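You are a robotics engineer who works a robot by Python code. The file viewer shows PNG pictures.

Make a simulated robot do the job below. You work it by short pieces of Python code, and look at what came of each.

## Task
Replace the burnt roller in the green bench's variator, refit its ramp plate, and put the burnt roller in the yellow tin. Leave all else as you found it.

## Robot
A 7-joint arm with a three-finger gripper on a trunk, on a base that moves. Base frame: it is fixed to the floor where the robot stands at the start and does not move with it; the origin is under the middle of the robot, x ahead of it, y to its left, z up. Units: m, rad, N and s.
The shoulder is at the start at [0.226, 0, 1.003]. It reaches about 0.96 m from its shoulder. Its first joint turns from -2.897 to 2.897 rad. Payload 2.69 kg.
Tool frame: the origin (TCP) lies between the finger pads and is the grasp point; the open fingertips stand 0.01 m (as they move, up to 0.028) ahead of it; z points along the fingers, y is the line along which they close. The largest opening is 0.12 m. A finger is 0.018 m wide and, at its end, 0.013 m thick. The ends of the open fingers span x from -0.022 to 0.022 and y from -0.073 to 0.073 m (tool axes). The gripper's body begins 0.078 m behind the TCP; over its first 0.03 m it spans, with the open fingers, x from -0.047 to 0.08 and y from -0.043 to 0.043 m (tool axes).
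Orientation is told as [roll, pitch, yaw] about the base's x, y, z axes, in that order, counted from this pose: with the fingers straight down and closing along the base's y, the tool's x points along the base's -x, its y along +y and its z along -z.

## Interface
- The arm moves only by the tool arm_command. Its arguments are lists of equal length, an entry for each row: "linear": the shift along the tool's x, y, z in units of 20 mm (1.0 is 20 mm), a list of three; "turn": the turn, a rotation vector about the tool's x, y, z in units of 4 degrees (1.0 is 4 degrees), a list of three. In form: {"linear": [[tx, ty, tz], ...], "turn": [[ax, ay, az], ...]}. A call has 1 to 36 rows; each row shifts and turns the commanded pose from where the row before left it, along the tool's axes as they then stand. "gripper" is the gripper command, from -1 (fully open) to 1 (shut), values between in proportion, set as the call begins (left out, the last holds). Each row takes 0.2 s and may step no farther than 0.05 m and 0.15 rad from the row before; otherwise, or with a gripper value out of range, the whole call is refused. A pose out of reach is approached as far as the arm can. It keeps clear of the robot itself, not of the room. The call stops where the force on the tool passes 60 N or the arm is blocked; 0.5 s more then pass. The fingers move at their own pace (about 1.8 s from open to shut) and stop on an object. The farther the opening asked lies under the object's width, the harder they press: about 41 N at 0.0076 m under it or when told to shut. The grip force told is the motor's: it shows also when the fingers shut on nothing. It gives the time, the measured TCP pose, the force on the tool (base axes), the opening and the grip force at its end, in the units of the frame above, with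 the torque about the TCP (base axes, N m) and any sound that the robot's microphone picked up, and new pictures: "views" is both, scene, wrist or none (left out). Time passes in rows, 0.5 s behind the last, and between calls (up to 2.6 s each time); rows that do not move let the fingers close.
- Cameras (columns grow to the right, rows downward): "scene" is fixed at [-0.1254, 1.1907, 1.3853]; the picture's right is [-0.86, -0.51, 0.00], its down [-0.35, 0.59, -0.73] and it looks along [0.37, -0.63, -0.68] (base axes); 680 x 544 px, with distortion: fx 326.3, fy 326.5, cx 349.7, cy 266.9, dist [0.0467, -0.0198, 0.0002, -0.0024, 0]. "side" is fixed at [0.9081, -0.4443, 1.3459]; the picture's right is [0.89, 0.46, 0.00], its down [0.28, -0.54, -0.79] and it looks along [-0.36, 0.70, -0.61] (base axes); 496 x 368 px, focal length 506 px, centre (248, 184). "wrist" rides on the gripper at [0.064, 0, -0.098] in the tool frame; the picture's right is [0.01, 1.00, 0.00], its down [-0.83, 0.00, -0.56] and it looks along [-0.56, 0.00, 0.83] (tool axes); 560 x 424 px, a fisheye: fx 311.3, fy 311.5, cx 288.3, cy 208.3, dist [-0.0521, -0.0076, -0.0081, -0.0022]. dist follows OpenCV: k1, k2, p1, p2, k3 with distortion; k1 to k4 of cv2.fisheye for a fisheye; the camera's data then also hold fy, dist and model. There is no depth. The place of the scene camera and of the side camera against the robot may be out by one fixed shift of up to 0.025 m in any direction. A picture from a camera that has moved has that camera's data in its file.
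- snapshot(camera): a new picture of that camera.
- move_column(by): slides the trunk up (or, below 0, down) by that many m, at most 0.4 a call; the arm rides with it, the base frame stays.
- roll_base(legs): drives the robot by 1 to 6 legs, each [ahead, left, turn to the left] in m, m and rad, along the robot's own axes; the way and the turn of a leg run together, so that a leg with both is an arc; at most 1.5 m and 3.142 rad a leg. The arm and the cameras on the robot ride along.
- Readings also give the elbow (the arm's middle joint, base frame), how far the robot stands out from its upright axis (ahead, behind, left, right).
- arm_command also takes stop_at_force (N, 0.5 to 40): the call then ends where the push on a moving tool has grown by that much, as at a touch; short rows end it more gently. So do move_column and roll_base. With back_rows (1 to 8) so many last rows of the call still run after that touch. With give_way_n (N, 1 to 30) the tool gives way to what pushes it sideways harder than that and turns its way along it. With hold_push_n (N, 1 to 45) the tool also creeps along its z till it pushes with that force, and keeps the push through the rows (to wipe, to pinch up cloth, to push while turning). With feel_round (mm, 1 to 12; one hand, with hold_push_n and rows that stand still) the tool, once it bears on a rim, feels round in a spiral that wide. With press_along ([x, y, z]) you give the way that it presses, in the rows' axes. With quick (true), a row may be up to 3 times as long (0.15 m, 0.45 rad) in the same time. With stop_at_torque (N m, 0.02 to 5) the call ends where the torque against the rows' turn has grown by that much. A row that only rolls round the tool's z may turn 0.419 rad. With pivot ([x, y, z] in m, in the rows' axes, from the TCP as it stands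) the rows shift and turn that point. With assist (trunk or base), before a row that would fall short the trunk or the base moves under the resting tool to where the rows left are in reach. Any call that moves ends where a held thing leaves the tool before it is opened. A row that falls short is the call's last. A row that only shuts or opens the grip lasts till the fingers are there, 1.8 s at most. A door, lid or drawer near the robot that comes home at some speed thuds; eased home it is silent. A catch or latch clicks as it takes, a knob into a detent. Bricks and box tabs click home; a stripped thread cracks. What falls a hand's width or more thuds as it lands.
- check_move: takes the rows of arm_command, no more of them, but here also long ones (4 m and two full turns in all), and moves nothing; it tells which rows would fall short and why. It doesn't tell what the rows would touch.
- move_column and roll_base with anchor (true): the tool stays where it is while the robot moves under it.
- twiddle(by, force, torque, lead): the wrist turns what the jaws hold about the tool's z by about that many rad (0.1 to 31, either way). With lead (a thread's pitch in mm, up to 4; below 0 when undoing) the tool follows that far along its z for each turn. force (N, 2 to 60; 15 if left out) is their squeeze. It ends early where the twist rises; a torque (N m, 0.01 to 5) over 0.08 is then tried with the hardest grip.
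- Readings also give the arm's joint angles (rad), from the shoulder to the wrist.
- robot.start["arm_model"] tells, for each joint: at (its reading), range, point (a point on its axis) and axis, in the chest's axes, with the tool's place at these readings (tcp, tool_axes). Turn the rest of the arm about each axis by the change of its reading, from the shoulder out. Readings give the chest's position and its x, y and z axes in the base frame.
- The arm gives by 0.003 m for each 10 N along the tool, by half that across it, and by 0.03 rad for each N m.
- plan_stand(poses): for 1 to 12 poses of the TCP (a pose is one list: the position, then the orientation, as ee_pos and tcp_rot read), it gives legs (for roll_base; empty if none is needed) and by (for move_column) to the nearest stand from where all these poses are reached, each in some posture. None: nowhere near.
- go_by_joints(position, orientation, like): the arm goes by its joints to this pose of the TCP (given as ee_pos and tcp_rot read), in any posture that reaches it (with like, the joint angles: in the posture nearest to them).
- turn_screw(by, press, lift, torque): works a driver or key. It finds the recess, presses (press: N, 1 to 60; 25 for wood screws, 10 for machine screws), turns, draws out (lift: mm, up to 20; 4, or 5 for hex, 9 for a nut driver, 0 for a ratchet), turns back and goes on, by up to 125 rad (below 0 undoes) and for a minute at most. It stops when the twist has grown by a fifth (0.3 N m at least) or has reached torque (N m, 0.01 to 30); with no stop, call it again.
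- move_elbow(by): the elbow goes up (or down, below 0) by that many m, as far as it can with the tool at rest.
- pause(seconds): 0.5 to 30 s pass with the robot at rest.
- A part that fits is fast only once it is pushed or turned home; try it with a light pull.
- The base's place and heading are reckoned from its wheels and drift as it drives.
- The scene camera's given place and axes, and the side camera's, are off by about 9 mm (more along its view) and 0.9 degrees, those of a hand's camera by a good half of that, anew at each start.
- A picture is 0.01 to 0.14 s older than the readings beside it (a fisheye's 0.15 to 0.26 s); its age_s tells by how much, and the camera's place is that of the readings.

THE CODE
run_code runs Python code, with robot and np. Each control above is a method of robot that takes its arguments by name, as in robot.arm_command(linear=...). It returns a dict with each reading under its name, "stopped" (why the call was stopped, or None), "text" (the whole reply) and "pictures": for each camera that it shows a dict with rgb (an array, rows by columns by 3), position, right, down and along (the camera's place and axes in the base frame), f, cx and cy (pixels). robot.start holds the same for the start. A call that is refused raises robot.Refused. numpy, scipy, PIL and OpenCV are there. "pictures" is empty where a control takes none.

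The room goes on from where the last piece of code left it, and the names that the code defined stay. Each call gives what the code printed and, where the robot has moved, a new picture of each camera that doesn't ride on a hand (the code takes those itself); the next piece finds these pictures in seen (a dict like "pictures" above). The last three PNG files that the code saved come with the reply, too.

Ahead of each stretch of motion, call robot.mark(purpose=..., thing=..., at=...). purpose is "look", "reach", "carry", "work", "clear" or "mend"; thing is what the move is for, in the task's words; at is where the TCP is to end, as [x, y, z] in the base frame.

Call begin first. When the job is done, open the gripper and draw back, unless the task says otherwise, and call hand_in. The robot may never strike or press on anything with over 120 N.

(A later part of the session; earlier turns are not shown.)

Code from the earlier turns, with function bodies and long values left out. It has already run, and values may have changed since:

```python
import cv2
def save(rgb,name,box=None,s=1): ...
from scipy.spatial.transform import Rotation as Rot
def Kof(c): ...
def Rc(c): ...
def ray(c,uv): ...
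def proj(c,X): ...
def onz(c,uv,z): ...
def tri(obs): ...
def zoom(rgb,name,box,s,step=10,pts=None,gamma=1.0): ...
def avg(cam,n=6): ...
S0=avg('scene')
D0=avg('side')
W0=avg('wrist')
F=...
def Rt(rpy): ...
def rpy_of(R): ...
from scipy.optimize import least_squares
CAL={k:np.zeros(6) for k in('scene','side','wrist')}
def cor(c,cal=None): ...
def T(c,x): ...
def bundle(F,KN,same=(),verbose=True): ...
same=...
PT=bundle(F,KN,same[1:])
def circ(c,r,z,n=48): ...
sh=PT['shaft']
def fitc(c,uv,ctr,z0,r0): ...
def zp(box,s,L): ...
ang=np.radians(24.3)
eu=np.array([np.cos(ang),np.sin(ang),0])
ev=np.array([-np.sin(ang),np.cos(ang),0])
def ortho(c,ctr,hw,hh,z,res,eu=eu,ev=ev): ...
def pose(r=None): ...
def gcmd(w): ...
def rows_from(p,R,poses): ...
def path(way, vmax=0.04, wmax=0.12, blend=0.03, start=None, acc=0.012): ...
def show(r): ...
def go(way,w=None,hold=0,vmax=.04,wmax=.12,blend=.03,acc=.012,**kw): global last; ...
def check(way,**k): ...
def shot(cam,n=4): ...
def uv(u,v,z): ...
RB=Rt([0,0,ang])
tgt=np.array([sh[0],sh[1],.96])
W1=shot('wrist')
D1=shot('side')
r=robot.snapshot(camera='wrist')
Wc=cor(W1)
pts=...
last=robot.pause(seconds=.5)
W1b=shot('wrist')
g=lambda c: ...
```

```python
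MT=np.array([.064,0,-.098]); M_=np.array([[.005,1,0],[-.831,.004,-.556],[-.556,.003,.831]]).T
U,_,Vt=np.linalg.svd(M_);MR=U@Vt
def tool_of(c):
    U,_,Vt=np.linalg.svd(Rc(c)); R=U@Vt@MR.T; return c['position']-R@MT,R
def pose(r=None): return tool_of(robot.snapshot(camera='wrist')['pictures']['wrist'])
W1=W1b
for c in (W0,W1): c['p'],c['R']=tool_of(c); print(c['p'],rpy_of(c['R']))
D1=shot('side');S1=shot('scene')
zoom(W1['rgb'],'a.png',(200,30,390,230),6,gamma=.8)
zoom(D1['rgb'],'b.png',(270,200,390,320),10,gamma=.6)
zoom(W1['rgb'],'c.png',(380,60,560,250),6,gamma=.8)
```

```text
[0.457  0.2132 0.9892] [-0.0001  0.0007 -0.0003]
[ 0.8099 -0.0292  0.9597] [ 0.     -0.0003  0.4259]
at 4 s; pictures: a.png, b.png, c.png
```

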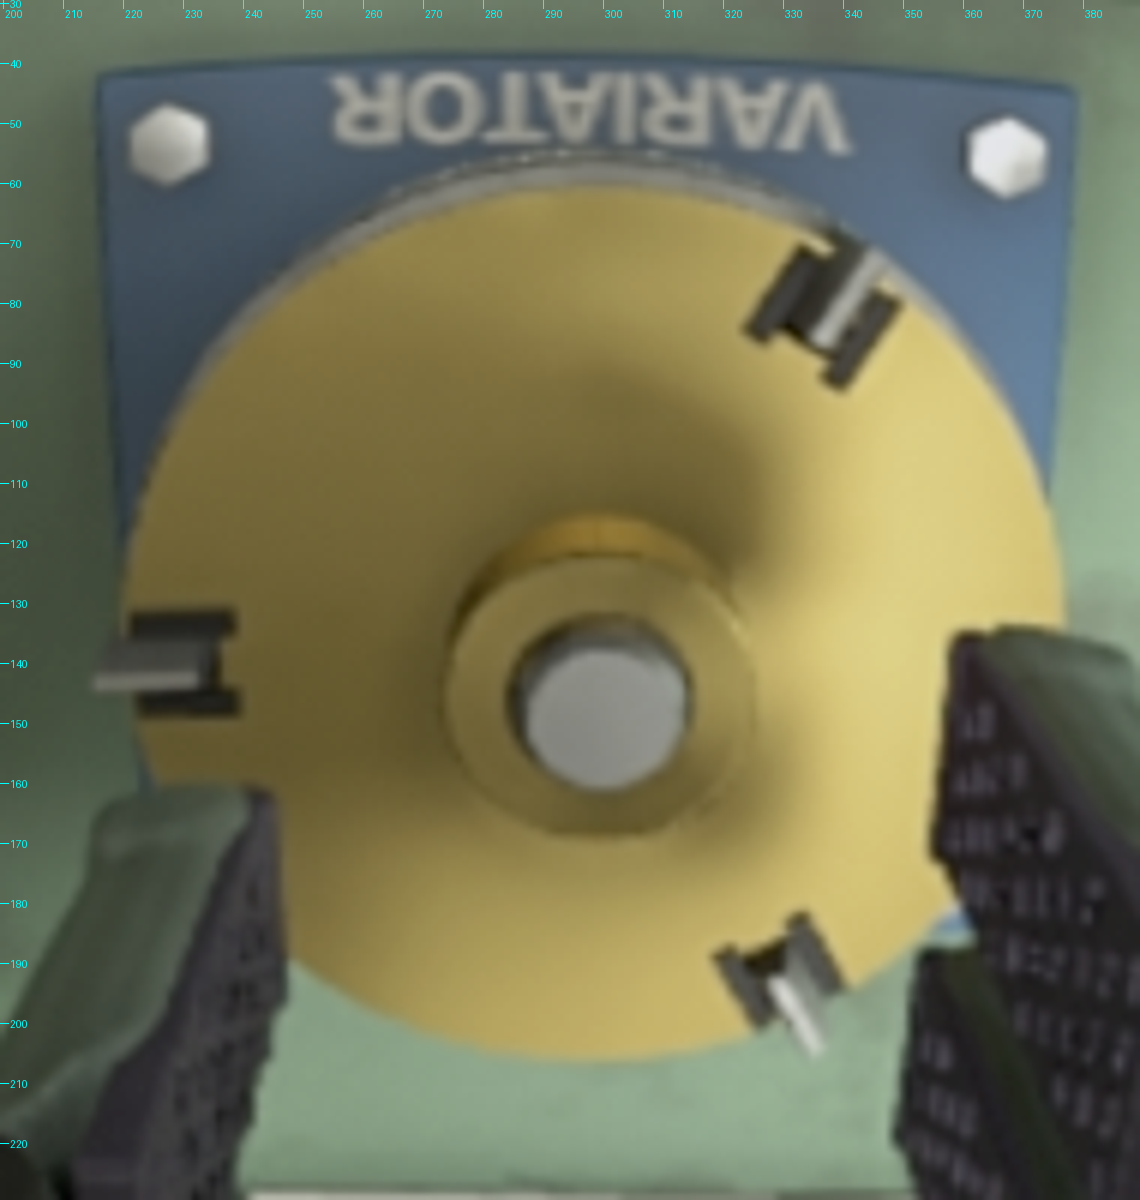

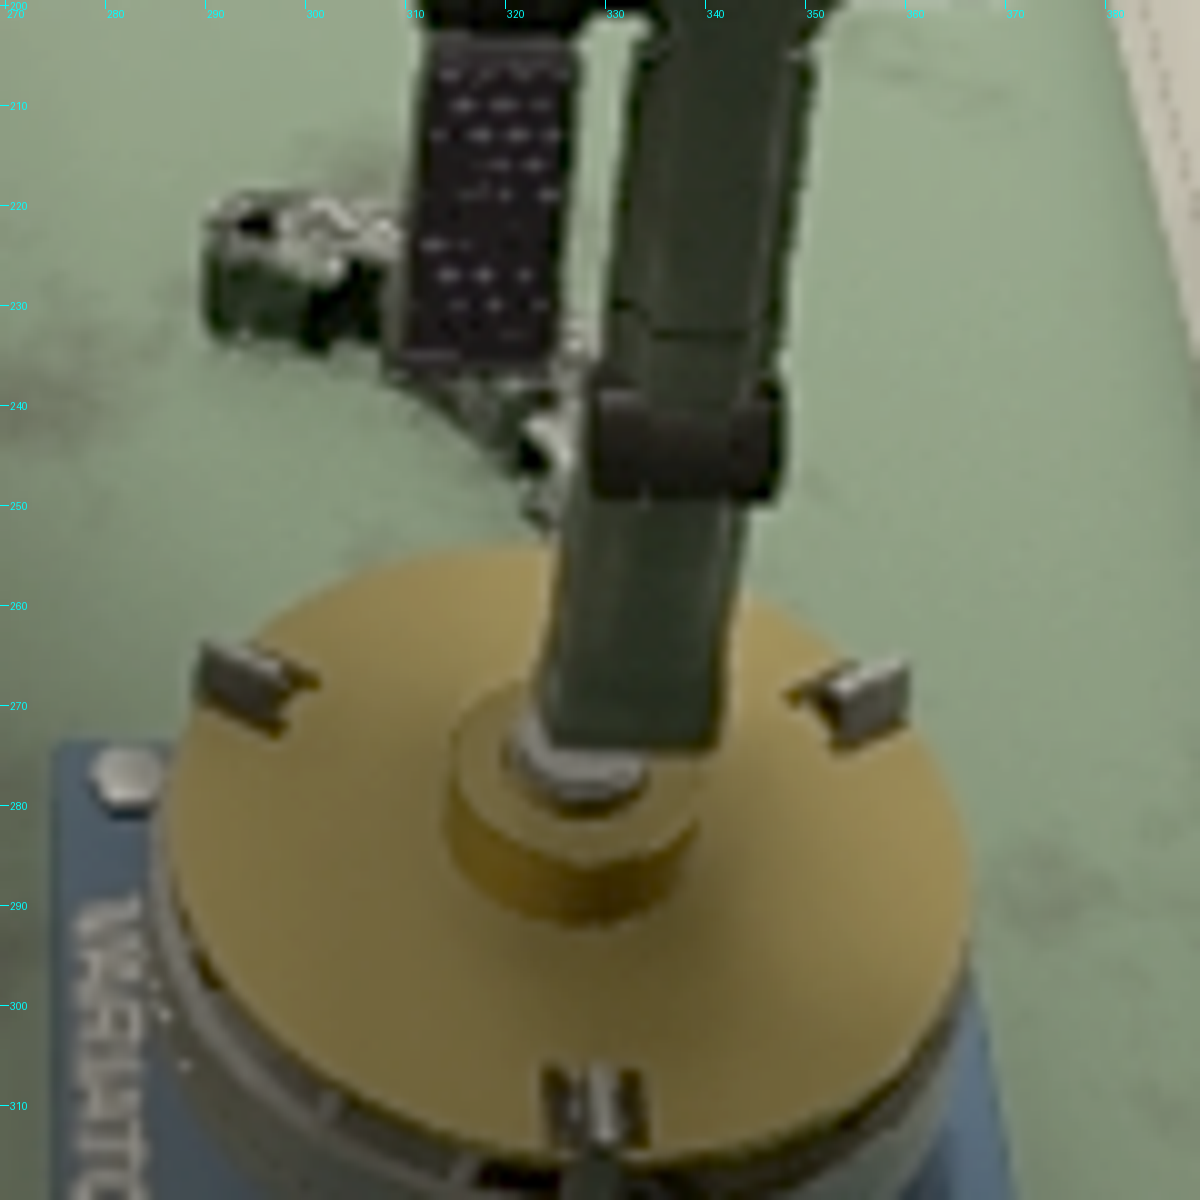

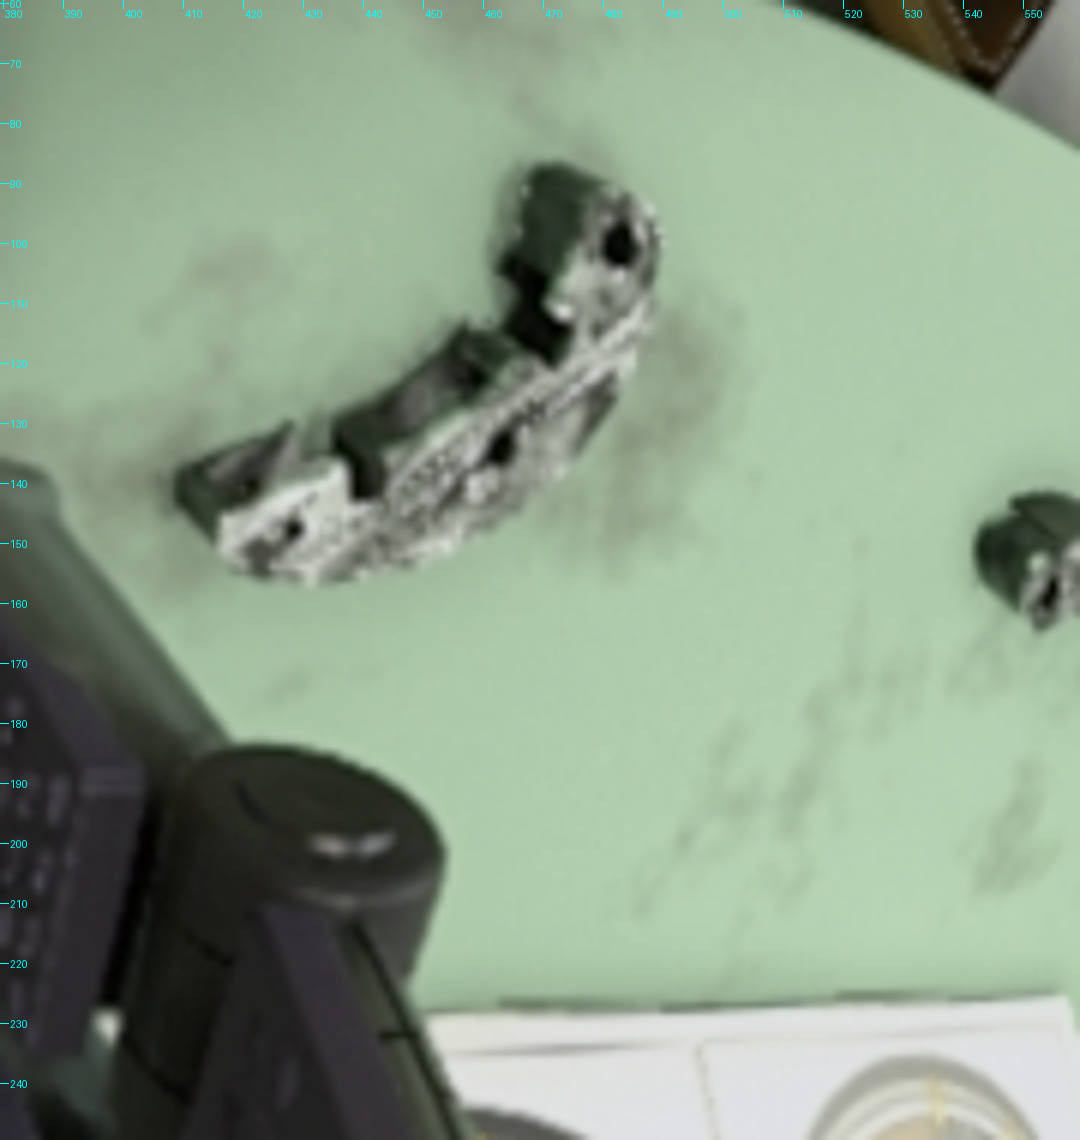

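```python
z1=lambda x,y:tuple(zp((200,30),6,(x,y))); zd=lambda x,y:tuple(zp((270,200),10,(x,y)))
F['bluebolt_FL'].append((W1,z1(1008,159))); F['bluecorner_FL'].append((W1,z1(1077,96)))
F['bluebolt_FR']=[(D0,(283.2,339.8)),(W1,z1(169,146))]
F['bluecorner_FR']=[(D0,(275,349.5)),(W1,z1(97,80))]
F['shaft'].append((W1,z1(604,719)))
F['ribB'].append((W1,z1(819,1055)))
F['ribAo']=[(D0,zd(207,644)),(W1,z1(878,251))]
F['ribAi']=[(D0,zd(279,672)),(W1,z1(819,343))]
F['ribBi']=[(D0,zd(836,690)),(W1,z1(774,980))]
F['ribCi']=[(D0,zd(600,1066)),(W1,z1(198,680))]
F['ribCo']=[(D0,zd(604,1138)),(W1,z1(96,683))]
F['shoehole']=[(D0,zd(255,222)),(W1,tuple(zp((380,60),6,(620,243))))]
def mkKN(tz):
    h=.02375
    K=[(W0,[.009,-.06,.01],(154.5,182)),(W0,[-.009,-.06,.01],(163.5,217)),
    (W0,[.022,.06,.01],(449.5,157)),(W0,[.004,.06,.01],(441.5,193.5)),(W0,[-.004,.06,.01],(436.5,210)),(W0,[-.022,.06,.01],(427,241)),
    (D0,[.022,.06,.01],(190.5,54.5)),(D0,[-.022,.06,.01],(211.5,59)),(D0,[-.009,-.073,.01],(162,89.3)),(D0,[.009,-.073,.01],(152,86.5)),
    (S0,[-.022,.073,.01],(341,123)),(S0,[.022,.073,.01],(353,125.7)),(S0,[-.009,-.06,.01],(365.5,111.5)),(S0,[.009,-.06,.01],(370,112.3))]
    K=[(c,T(W0,x),u) for c,x,u in K]
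    K2=[(W1,[.009,-h,tz],z1(277,790)),(W1,[-.009,-h,tz],z1(288,990)),(W1,[.022,h,tz],z1(951,632)),(W1,[.004,h,tz],z1(930,858)),(W1,[-.004,h,tz],z1(918,950)),(W1,[-.022,h,tz],z1(893,1140)),
        (D1,[.022,h,tz],zd(392,362)),(D1,[.004,h,tz],zd(555,366))]
    return K+[(c,T(W1,x),u) for c,x,u in K2]
for tz in (.025,.026,.027,.028):
    KN=mkKN(tz); PT=bundle(F,KN,same[1:],verbose=False)
    print(tz,sum(np.sum((proj(cor(c),x)-u)**2) for c,x,u in KN),PT['shaft'],CAL['wrist'])
KN=mkKN(.027);PT=bundle(F,KN,same[1:]+[['ribAo','ribAi','ribB','ribBi','ribCi','ribCo']])
```

```text
0.025 42.302615751467464 [ 0.8112 -0.0274  0.8947] [-0.0056 -0.003   0.0022  0.0015  0.0004 -0.0047]
0.026 24.15593833800496 [ 0.8112 -0.0274  0.894 ] [-0.0058 -0.0031  0.0024  0.0024  0.0011 -0.0044]
0.027 14.516890864401805 [ 0.8112 -0.0274  0.8933] [-0.0059 -0.0031  0.0025  0.0036  0.0016 -0.0043]
0.028 12.989744378901946 [ 0.8112 -0.0274  0.8925] [-0.006  -0.0032  0.0026  0.0051  0.0019 -0.0043]
{'scene': array([ 0.0011,  0.0021,  0.0062, -0.014 , -0.03  ,  0.0004]), 'side': array([ 0.0088, -0.0035,  0.0016, -0.0044,  0.0036,  0.    ]), 'wrist': array([-0.0059, -0.0031,  0.0025,  0.0039,  0.0016, -0.0045])}
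bluebolt_FL [ 0.7448 -0.0025  0.8286] [(0.3, -0.1), (0.1, -0.1), (0.1, -0.1), (-0.0, -0.1)]
bluebolt_BL [0.8389 0.0379 0.827 ] [(-0.1, -0.2), (0.0, -0.1)]
bluecorner_FL [0.7323 0.0026 0.8235] [(0.6, 0.1), (-0.1, 0.1), (-0.3, -0.1), (0.1, -0.2)]
shaft [ 0.8112 -0.0274  0.8933] [(0.0, -0.1), (-0.0, 0.2), (-0.0, -0.0)]
redbolt_FL [0.495  0.5402 0.83  ] [(0.2, -0.2), (0.3, 0.1), (-0.1, -0.0)]
redbolt_FR [0.5537 0.4123 0.8303] [(0.1, -0.0), (0.2, 0.0)]
redbolt_BL [0.6219 0.5976 0.8307] [(0.3, -0.2), (0.6, 0.2)]
redcorner_FL [0.4831 0.5435 0.8256] [(-0.1, 0.2), (-0.2, -0.1), (0.1, 0.0)]
roller_top [0.479  0.6281 0.8317] [(0.1, -0.0), (0.1, 0.0)]
card [0.7585 0.3561 0.8236] [(-0.1, -0.0), (-0.2, -0.0), (-0.0, -0.0)]
lin1 [0.642  0.3251 0.8355] [(0.0, -0.0), (-0.0, -0.0)]
lin1b [0.6424 0.3251 0.8185] [(0.1, 0.1), (0.0, -0.1)]
lin2 [0.6898 0.3429 0.8358] [(-0.1, 0.1), (0.0, 0.1)]
lin2b [0.6897 0.3439 0.8185] [(-0.0, 0.2), (0.1, 0.0)]
tin_FR [0.6912 0.5515 0.8539] [(0.3, -0.3), (0.5, 0.1)]
tin_BR [0.7787 0.592  0.8541] [(-0.1, 0.1), (-0.1, -0.0)]
tin_FL [0.6442 0.6533 0.8539] [(-0.2, -0.0), (-0.2, -0.2)]
tin_BL [0.7298 0.6944 0.8542] [(-0.3, 0.4), (-0.4, -0.0)]
bench_FL [0.4217 0.6406 0.8183] [(-0.2, -0.1), (-0.2, -0.2)]
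ribB [0.8403 0.0136 0.8826] [(0.4, -0.0), (0.3, 0.8), (-0.1, -0.6)]
bluebolt_FR [ 0.7867 -0.0937  0.8297] [(0.2, -0.0), (-0.0, -0.1)]
bluecorner_FR [ 0.7824 -0.1066  0.824 ] [(0.5, 0.0), (-0.0, -0.3)]
ribAo [ 0.7611 -0.0231  0.8822] [(-0.6, -0.4), (-0.1, 0.2)]
ribAi [ 0.7717 -0.0239  0.8824] [(-0.2, -0.1), (-0.0, 0.1)]
ribBi [0.8344 0.0047 0.8826] [(0.0, 0.1), (0.0, -0.0)]
ribCi [ 0.828  -0.0635  0.8825] [(-0.3, 0.1), (0.0, 0.2)]
ribCo [ 0.8322 -0.0731  0.8827] [(-0.1, 0.2), (0.1, 0.0)]
shoehole [0.7192 0.099  0.837 ] [(-0.2, 0.1), (0.0, 0.1)]
[(0.5, -1.3), (-0.1, -0.2), (0.8, -0.7), (-0.9, 0.7), (-0.4, -0.4), (-1.0, 0.3), (-0.2, -0.1), (0.2, 0.1), (-0.4, -0.4), (0.1, -0.0), (0.2, 0.5), (-0.1, 0.4), (-0.1, -0.3), (-0.1, -0.2), (0.3, -0.2), (0.7, 2.1), (0.5, -0.1), (-0.3, 0.2), (-0.3, 0.5), (-0.5, 0.9), (0.0, 0.1), (-1.0, 0.2)]
at 4 s; pictures: none, as the robot has not moved
```

```python
sh=PT['shaft'];Wc=cor(W1);D=cor(D0);S=cor(S0)
def fit3(obs,x0):
    def f(v): return np.concatenate([np.linalg.norm(onz(c,u,v[2])[:,:2]-v[:2],axis=1)-v[3] for c,u in obs])
    s=least_squares(f,x0); return s.x,np.round(s.fun*1000,1)
b=(260,230)
print('plate',fit3([(D,zp(b,8,[(500,194),(216,410),(858,470),(700,232),(350,222),(280,560),(800,590)])),(Wc,zp((200,30),6,[(600,187),(590,1061),(1066,620),(128,570),(290,960),(915,935),(300,285),(990,405)]))],[*sh[:2],.88,.048]))
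print('hubtop',fit3([(D,zp(b,8,[(441,370),(638,378),(543,452),(480,432),(610,430)])),(Wc,zp((200,30),6,[(600,555),(600,839),(445,700),(756,700)]))],[*sh[:2],.888,.015]))
G1=np.array([sh[0],sh[1],.9075])
robot.mark(purpose='reach',thing='ramp plate',at=G1.tolist())
go([(G1,RB)],vmax=.02,acc=.008,hold=2)
W2=shot('wrist');D2=shot('side')
zoom(W2['rgb'],'a.png',(160,40,440,300),4.5,gamma=.8,pts=proj(cor(W2),np.vstack([circ(sh,.0146,.888),[sh]])))
zoom(D2['rgb'],'b.png',(270,220,390,340),9,gamma=.6)
```

```text
plate (array([ 0.8113, -0.0276,  0.8787,  0.048 ]), array([-0.7, -0.2,  0.6,  2.1, -0.4,  0.3, -0.4,  0.5, -0.4,  0.3, -0.1, -0.4, -0.9,  0.3, -0.7]))
hubtop (array([ 0.8112, -0.0275,  0.8886,  0.0148]), array([-0.2,  0.1,  0.3,  0.3, -0.6, -0.1,  0.1,  0. ,  0.1]))
{'stopped': None, 'time': 5.2, 'ee_pos': [0.8121, -0.0261, 0.9099], 'tcp_rot': [0.0, 0.001, 0.429], 'wrist_force': [-0.4, -0.1, 0.7], 'torque': [0.02, 0.02, -0.01], 'gripper_width': 0.0475, 'finger_force': 0.1, 'joint angles': [-0.658, 1.881, 1.576, 1.36, 1.264, 1.63, 2.005], 'elbow': [0.5181, 0.1841, 1.1143]}
  > mean force: [-0.13, -0.05, -0.25]
rows 7 err mm [ 0.843  -0.6094  1.9193] deg [-0.059   0.0527  0.1595]
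at 5 s; pictures: scene, side, a.png, b.png
```

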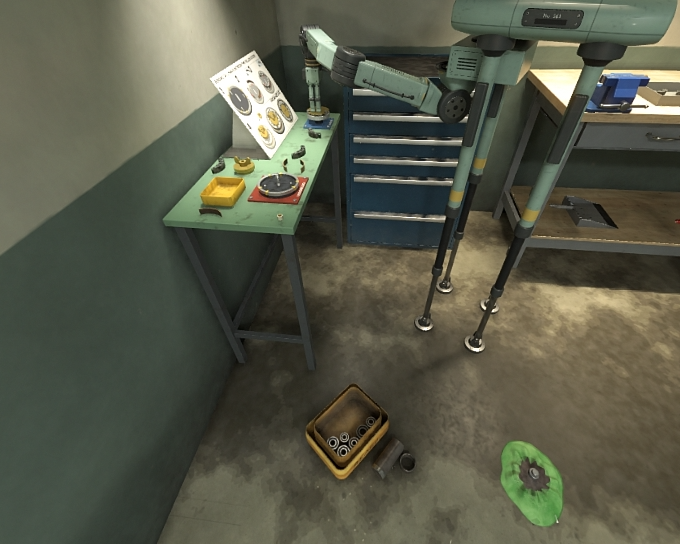

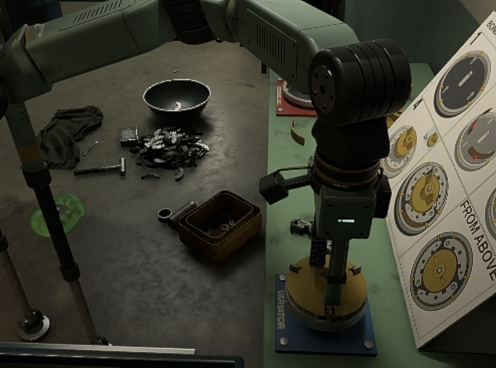

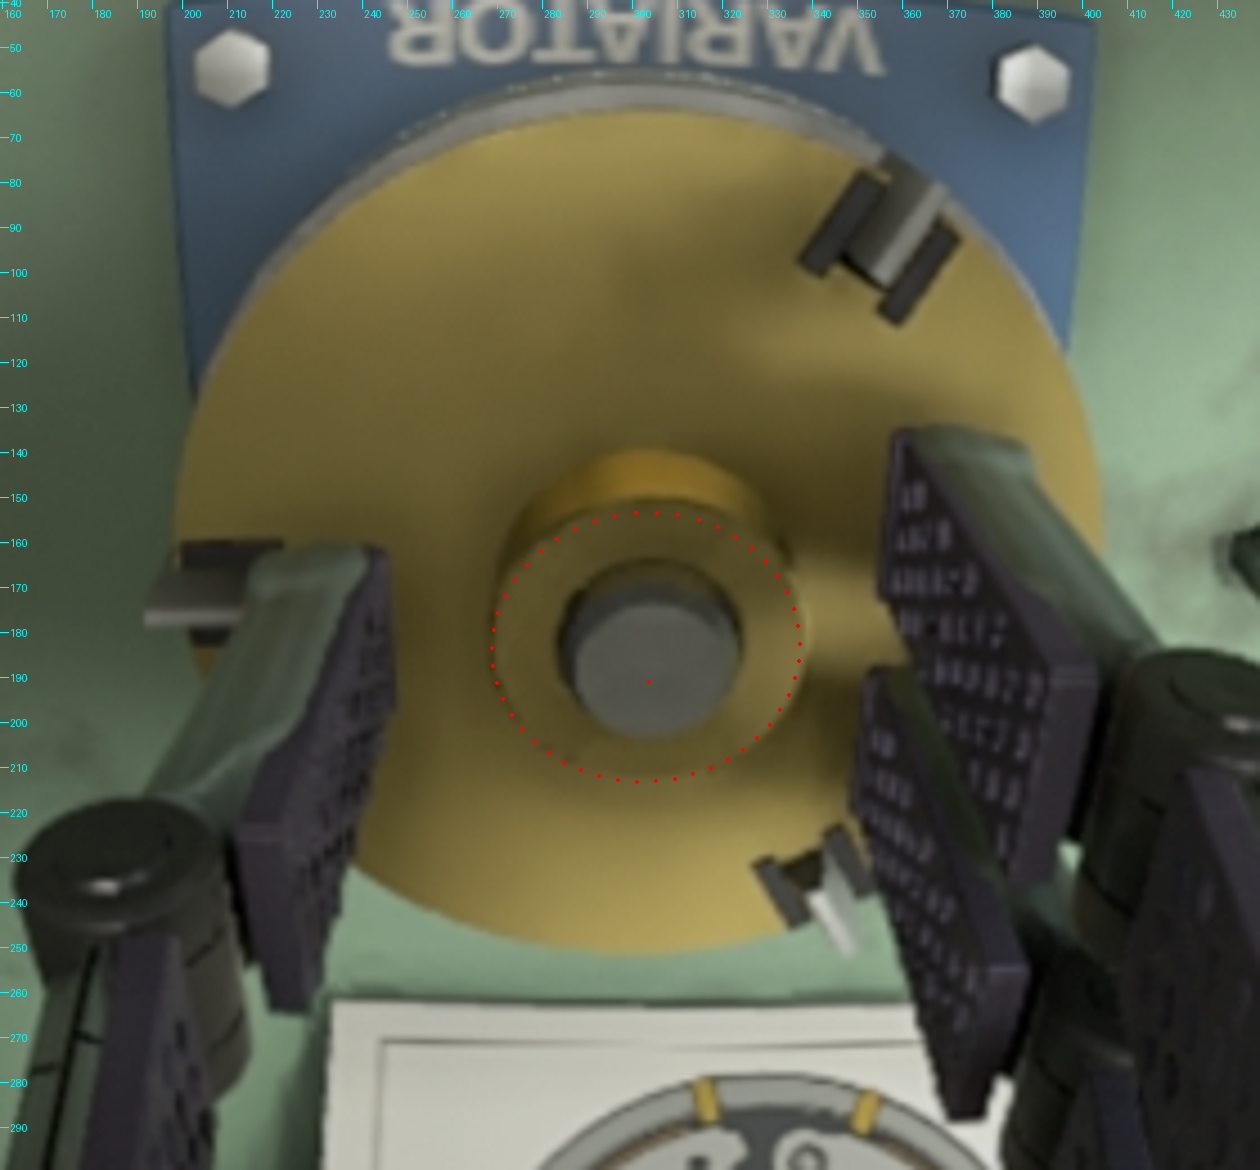

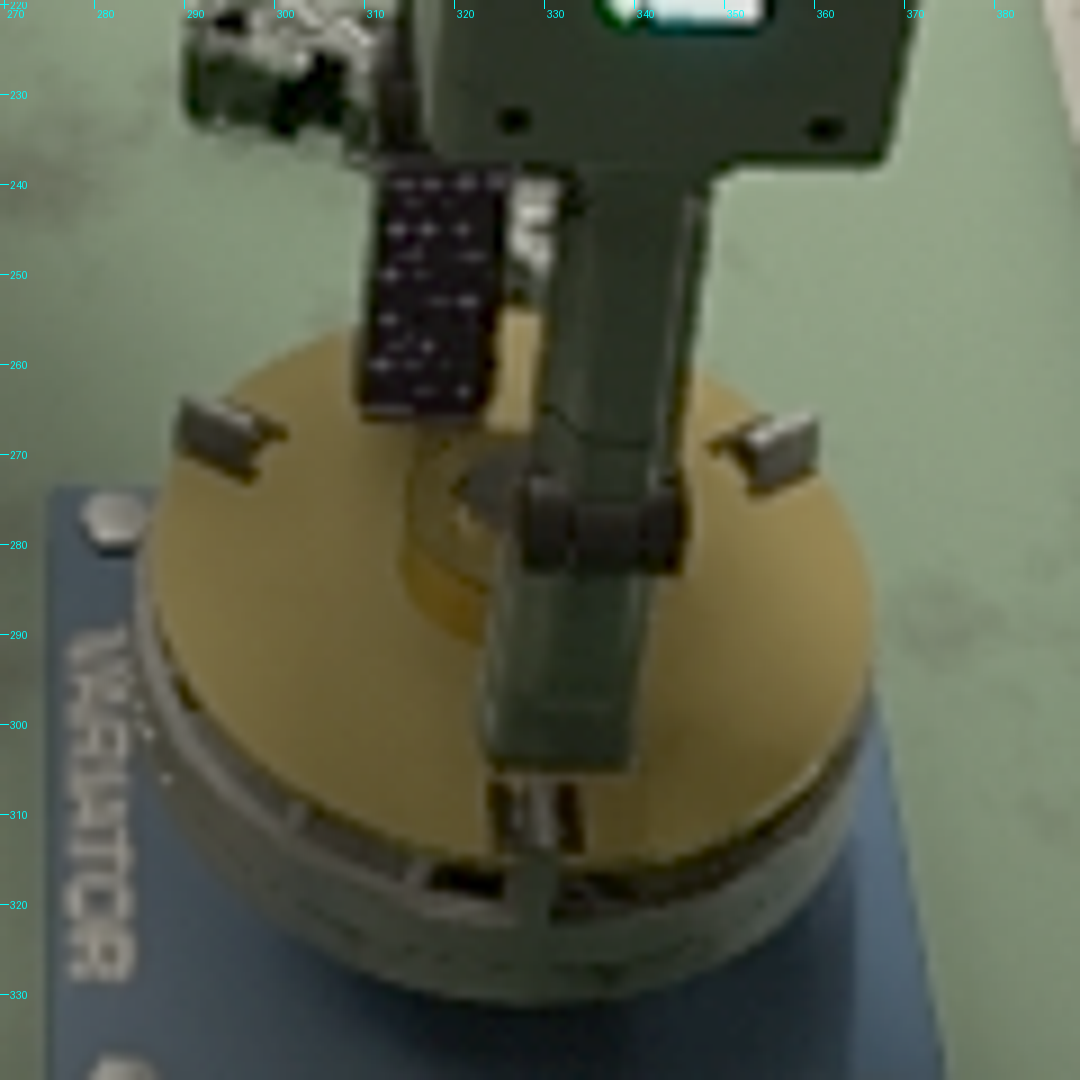

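```python
def with_tool(c,p,R):
    d=dict(c); d['position']=p+R@MT; d['right'],d['down'],d['along']=(R@MR).T; d['p'],d['R']=p,R; return d
def pnp(c,obs,sp=.002,sr=.003):
    p,R=tool_of(c); X=np.array([PT[k] if isinstance(k,str) else k for k,u in obs]);U=np.array([u for k,u in obs])
    mk=lambda v:with_tool(c,p+v[:3],Rot.from_rotvec(v[3:]).as_matrix()@R)
    s=least_squares(lambda v:np.r_[((proj(cor(mk(v)),X)-U)/.6).ravel(),v[:3]/sp,v[3:]/sr],np.zeros(6),x_scale=.001)
    print('pnp shift mm',s.x[:3]*1000,'deg',np.degrees(s.x[3:]),'res',np.round(s.fun[:-6]*.6,1)); return mk(s.x)
z2=lambda x,y:tuple(zp((160,40),4.5,(x,y)))
W2p=pnp(W2,[('bluebolt_FL',z2(1034,86)),('bluebolt_FR',z2(231,70)),('shaft',z2(655,671)),('ribAo',z2(938,190)),('ribAi',z2(882,280)),('ribBi',z2(816,892)),('ribB',z2(853,953)),('ribCo',z2(145,619))])
print(W2p['p'],(W2p['p']-G1)*1000)
```

```text
pnp shift mm [ 1.4104  0.1445 -0.4196] deg [ 0.0516 -0.0268 -0.046 ] res [-0.1 -0.   0.2  0.2 -0.1  0.2  0.8 -0.9 -0.5  0.1 -0.7  0.3 -0.3  0.1  0.7  0.2]
[ 0.8135 -0.0279  0.909 ] [ 2.2534 -0.4649  1.4996]
at 5 s; pictures: none, as the robot has not moved
```

```python
def rel(d,R=None):
    p,Q=pose(); return (p+np.array(d,float),Q if R is None else R)
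go([rel([-.0019,.0005,-.0012])],w=.022,hold=5)
W3=shot('wrist');D3=shot('side'); print(pose()[0])
zoom(W3['rgb'],'a.png',(160,40,440,300),4.5,gamma=.8,pts=proj(cor(W3),np.vstack([circ(sh,.0146,.888),[sh]])))
zoom(D3['rgb'],'b.png',(270,220,390,340),9,gamma=.6)
```

```text
{'stopped': None, 'time': 6.5, 'ee_pos': [0.8109, -0.0261, 0.9065], 'tcp_rot': [-0.002, 0.0, 0.424], 'wrist_force': [-0.3, -0.2, 3.3], 'torque': [0.0, 0.02, 0.03], 'gripper_width': 0.0288, 'finger_force': 31.3, 'joint angles': [-0.665, 1.88, 1.576, 1.372, 1.265, 1.627, 2.005], 'elbow': [0.5164, 0.1864, 1.112]}
  > mean force: [0.04, -0.29, 1.32]
rows 6 err mm [ 0.1085  1.199  -1.3832] deg [-0.0754 -0.0504 -0.2673]
[ 0.8103 -0.0263  0.9068]
at 7 s; pictures: scene, side, a.png, b.png
```

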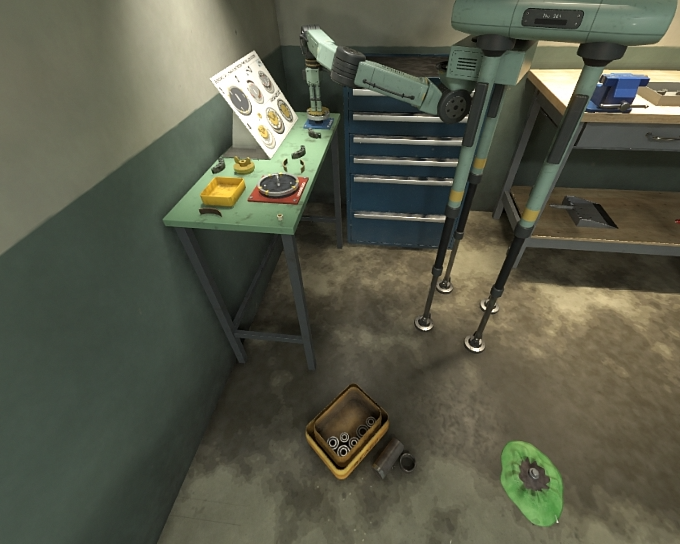

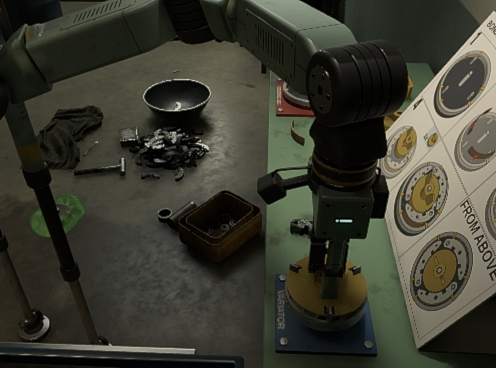

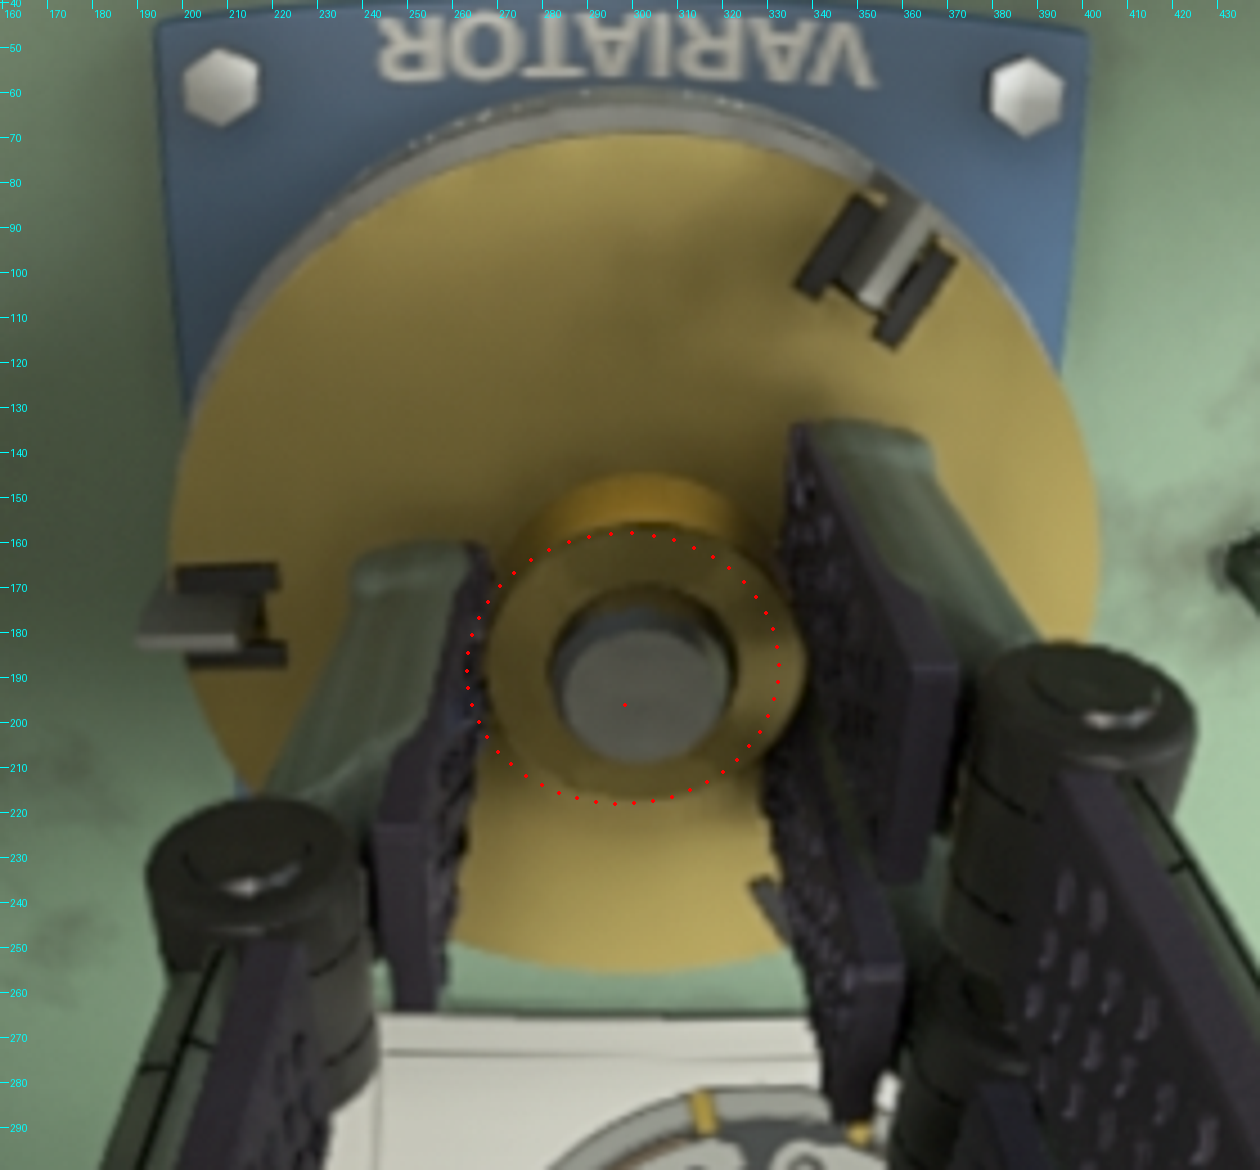

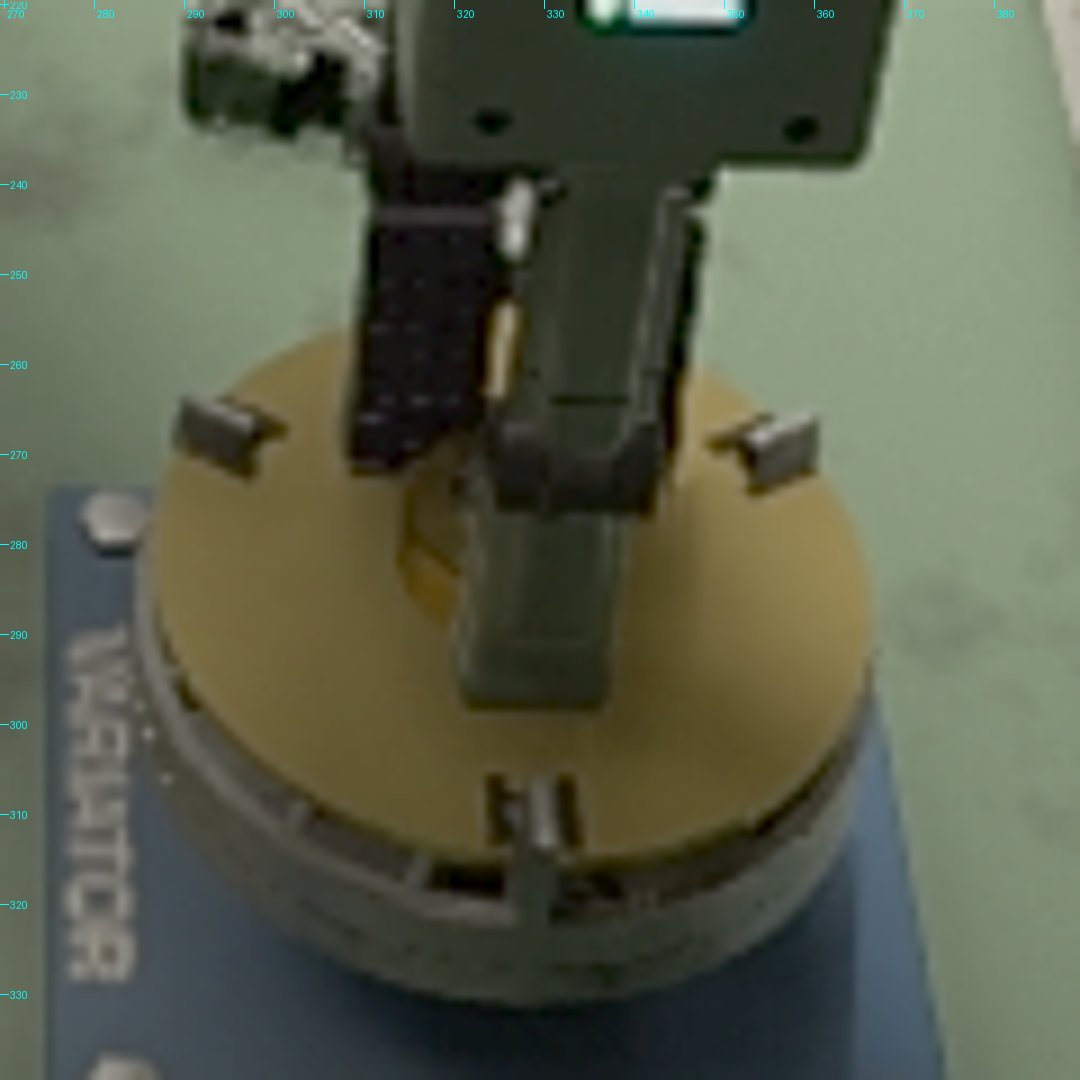

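```python
W3p=pnp(W3,[('bluebolt_FL',z2(1027,99)),('bluebolt_FR',z2(221,89)),('shaft',z2(644,694)),('ribAo',z2(927,208)),('ribAi',z2(870,303)),('ribCi',z2(240,641)),('ribCo',z2(138,642))])
print(W3p['p'],rpy_of(W3p['R']))
Wc=cor(W1)
s2=onz(Wc,zp((380,60),6,[(660,235),(635,380),(560,480),(450,555),(320,585)]),.837)
s1=np.vstack([onz(Wc,zp((380,60),6,[(975,550),(1010,500)]),.819),onz(Wc,zp((380,60),6,[(1022,600),(1045,630)]),.837),onz(cor(W0),[(300,306),(304,310),(310,308),(330,302),(364,301)],.837)])
UV=np.c_[eu,ev]; print(s2@UV,s1@UV)
best=max(((min(np.linalg.norm(np.vstack([s1,s2])@UV-[u,v],axis=1).min(),.838-u),u,v) for u in np.arange(.72,.8,.002) for v in np.arange(-.19,-.11,.002)));print(best)
robot.mark(purpose='carry',thing='ramp plate',at=uv(best[1],best[2],.86).tolist())
go([rel([0,0,.045])],vmax=.01,acc=.004,stop_at_force=15)
D4=shot('side');S4=shot('scene');W4=shot('wrist')
zoom(D4['rgb'],'a.png',(270,200,390,340),8,gamma=.6)
zoom(S4['rgb'],'b.png',(290,80,350,135),18)
zoom(W4['rgb'],'c.png',(160,40,440,300),4.5,gamma=.8)
```

```text
pnp shift mm [ 0.9561 -1.4187  1.3255] deg [0.0366 0.0084 0.0094] res [-0.1  0.   0.4 -0.1 -0.3  0.3  0.6 -0.2 -0.5 -0.2 -0.4  0.1  0.4  0.1]
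[ 0.8112 -0.0277  0.9082] [-0.0015  0.0009  0.4224]
[[ 0.6935 -0.1984]
 [ 0.7158 -0.1982]
 [ 0.7328 -0.2084]
 [ 0.7463 -0.2251]
 [ 0.7527 -0.2458]] [[ 0.7374 -0.0835]
 [ 0.7257 -0.0756]
 [ 0.7388 -0.0849]
 [ 0.7437 -0.0735]
 [ 0.7327 -0.0844]
 [ 0.7427 -0.0829]
 [ 0.742  -0.0744]
 [ 0.7414 -0.0473]
 [ 0.7601 -0.0072]]
(np.float64(0.06948757394485905), np.float64(0.768), np.float64(-0.14799999999999996))
{'stopped': None, 'time': 8.8, 'ee_pos': [0.8091, -0.0264, 0.9515], 'tcp_rot': [0.0, 0.002, 0.424], 'wrist_force': [-0.9, 0.1, -1.7], 'torque': [0.01, -0.03, 0.0], 'gripper_width': 0.0284, 'finger_force': 30.5, 'joint angles': [-0.651, 1.932, 1.534, 1.316, 1.227, 1.693, 2.026], 'elbow': [0.5137, 0.1784, 1.1314]}
rows 7 err mm [-1.1582 -0.0824 -0.1969] deg [-0.0175 -0.0108 -0.0515]
at 9 s; pictures: scene, side, a.png, b.png, c.png
```

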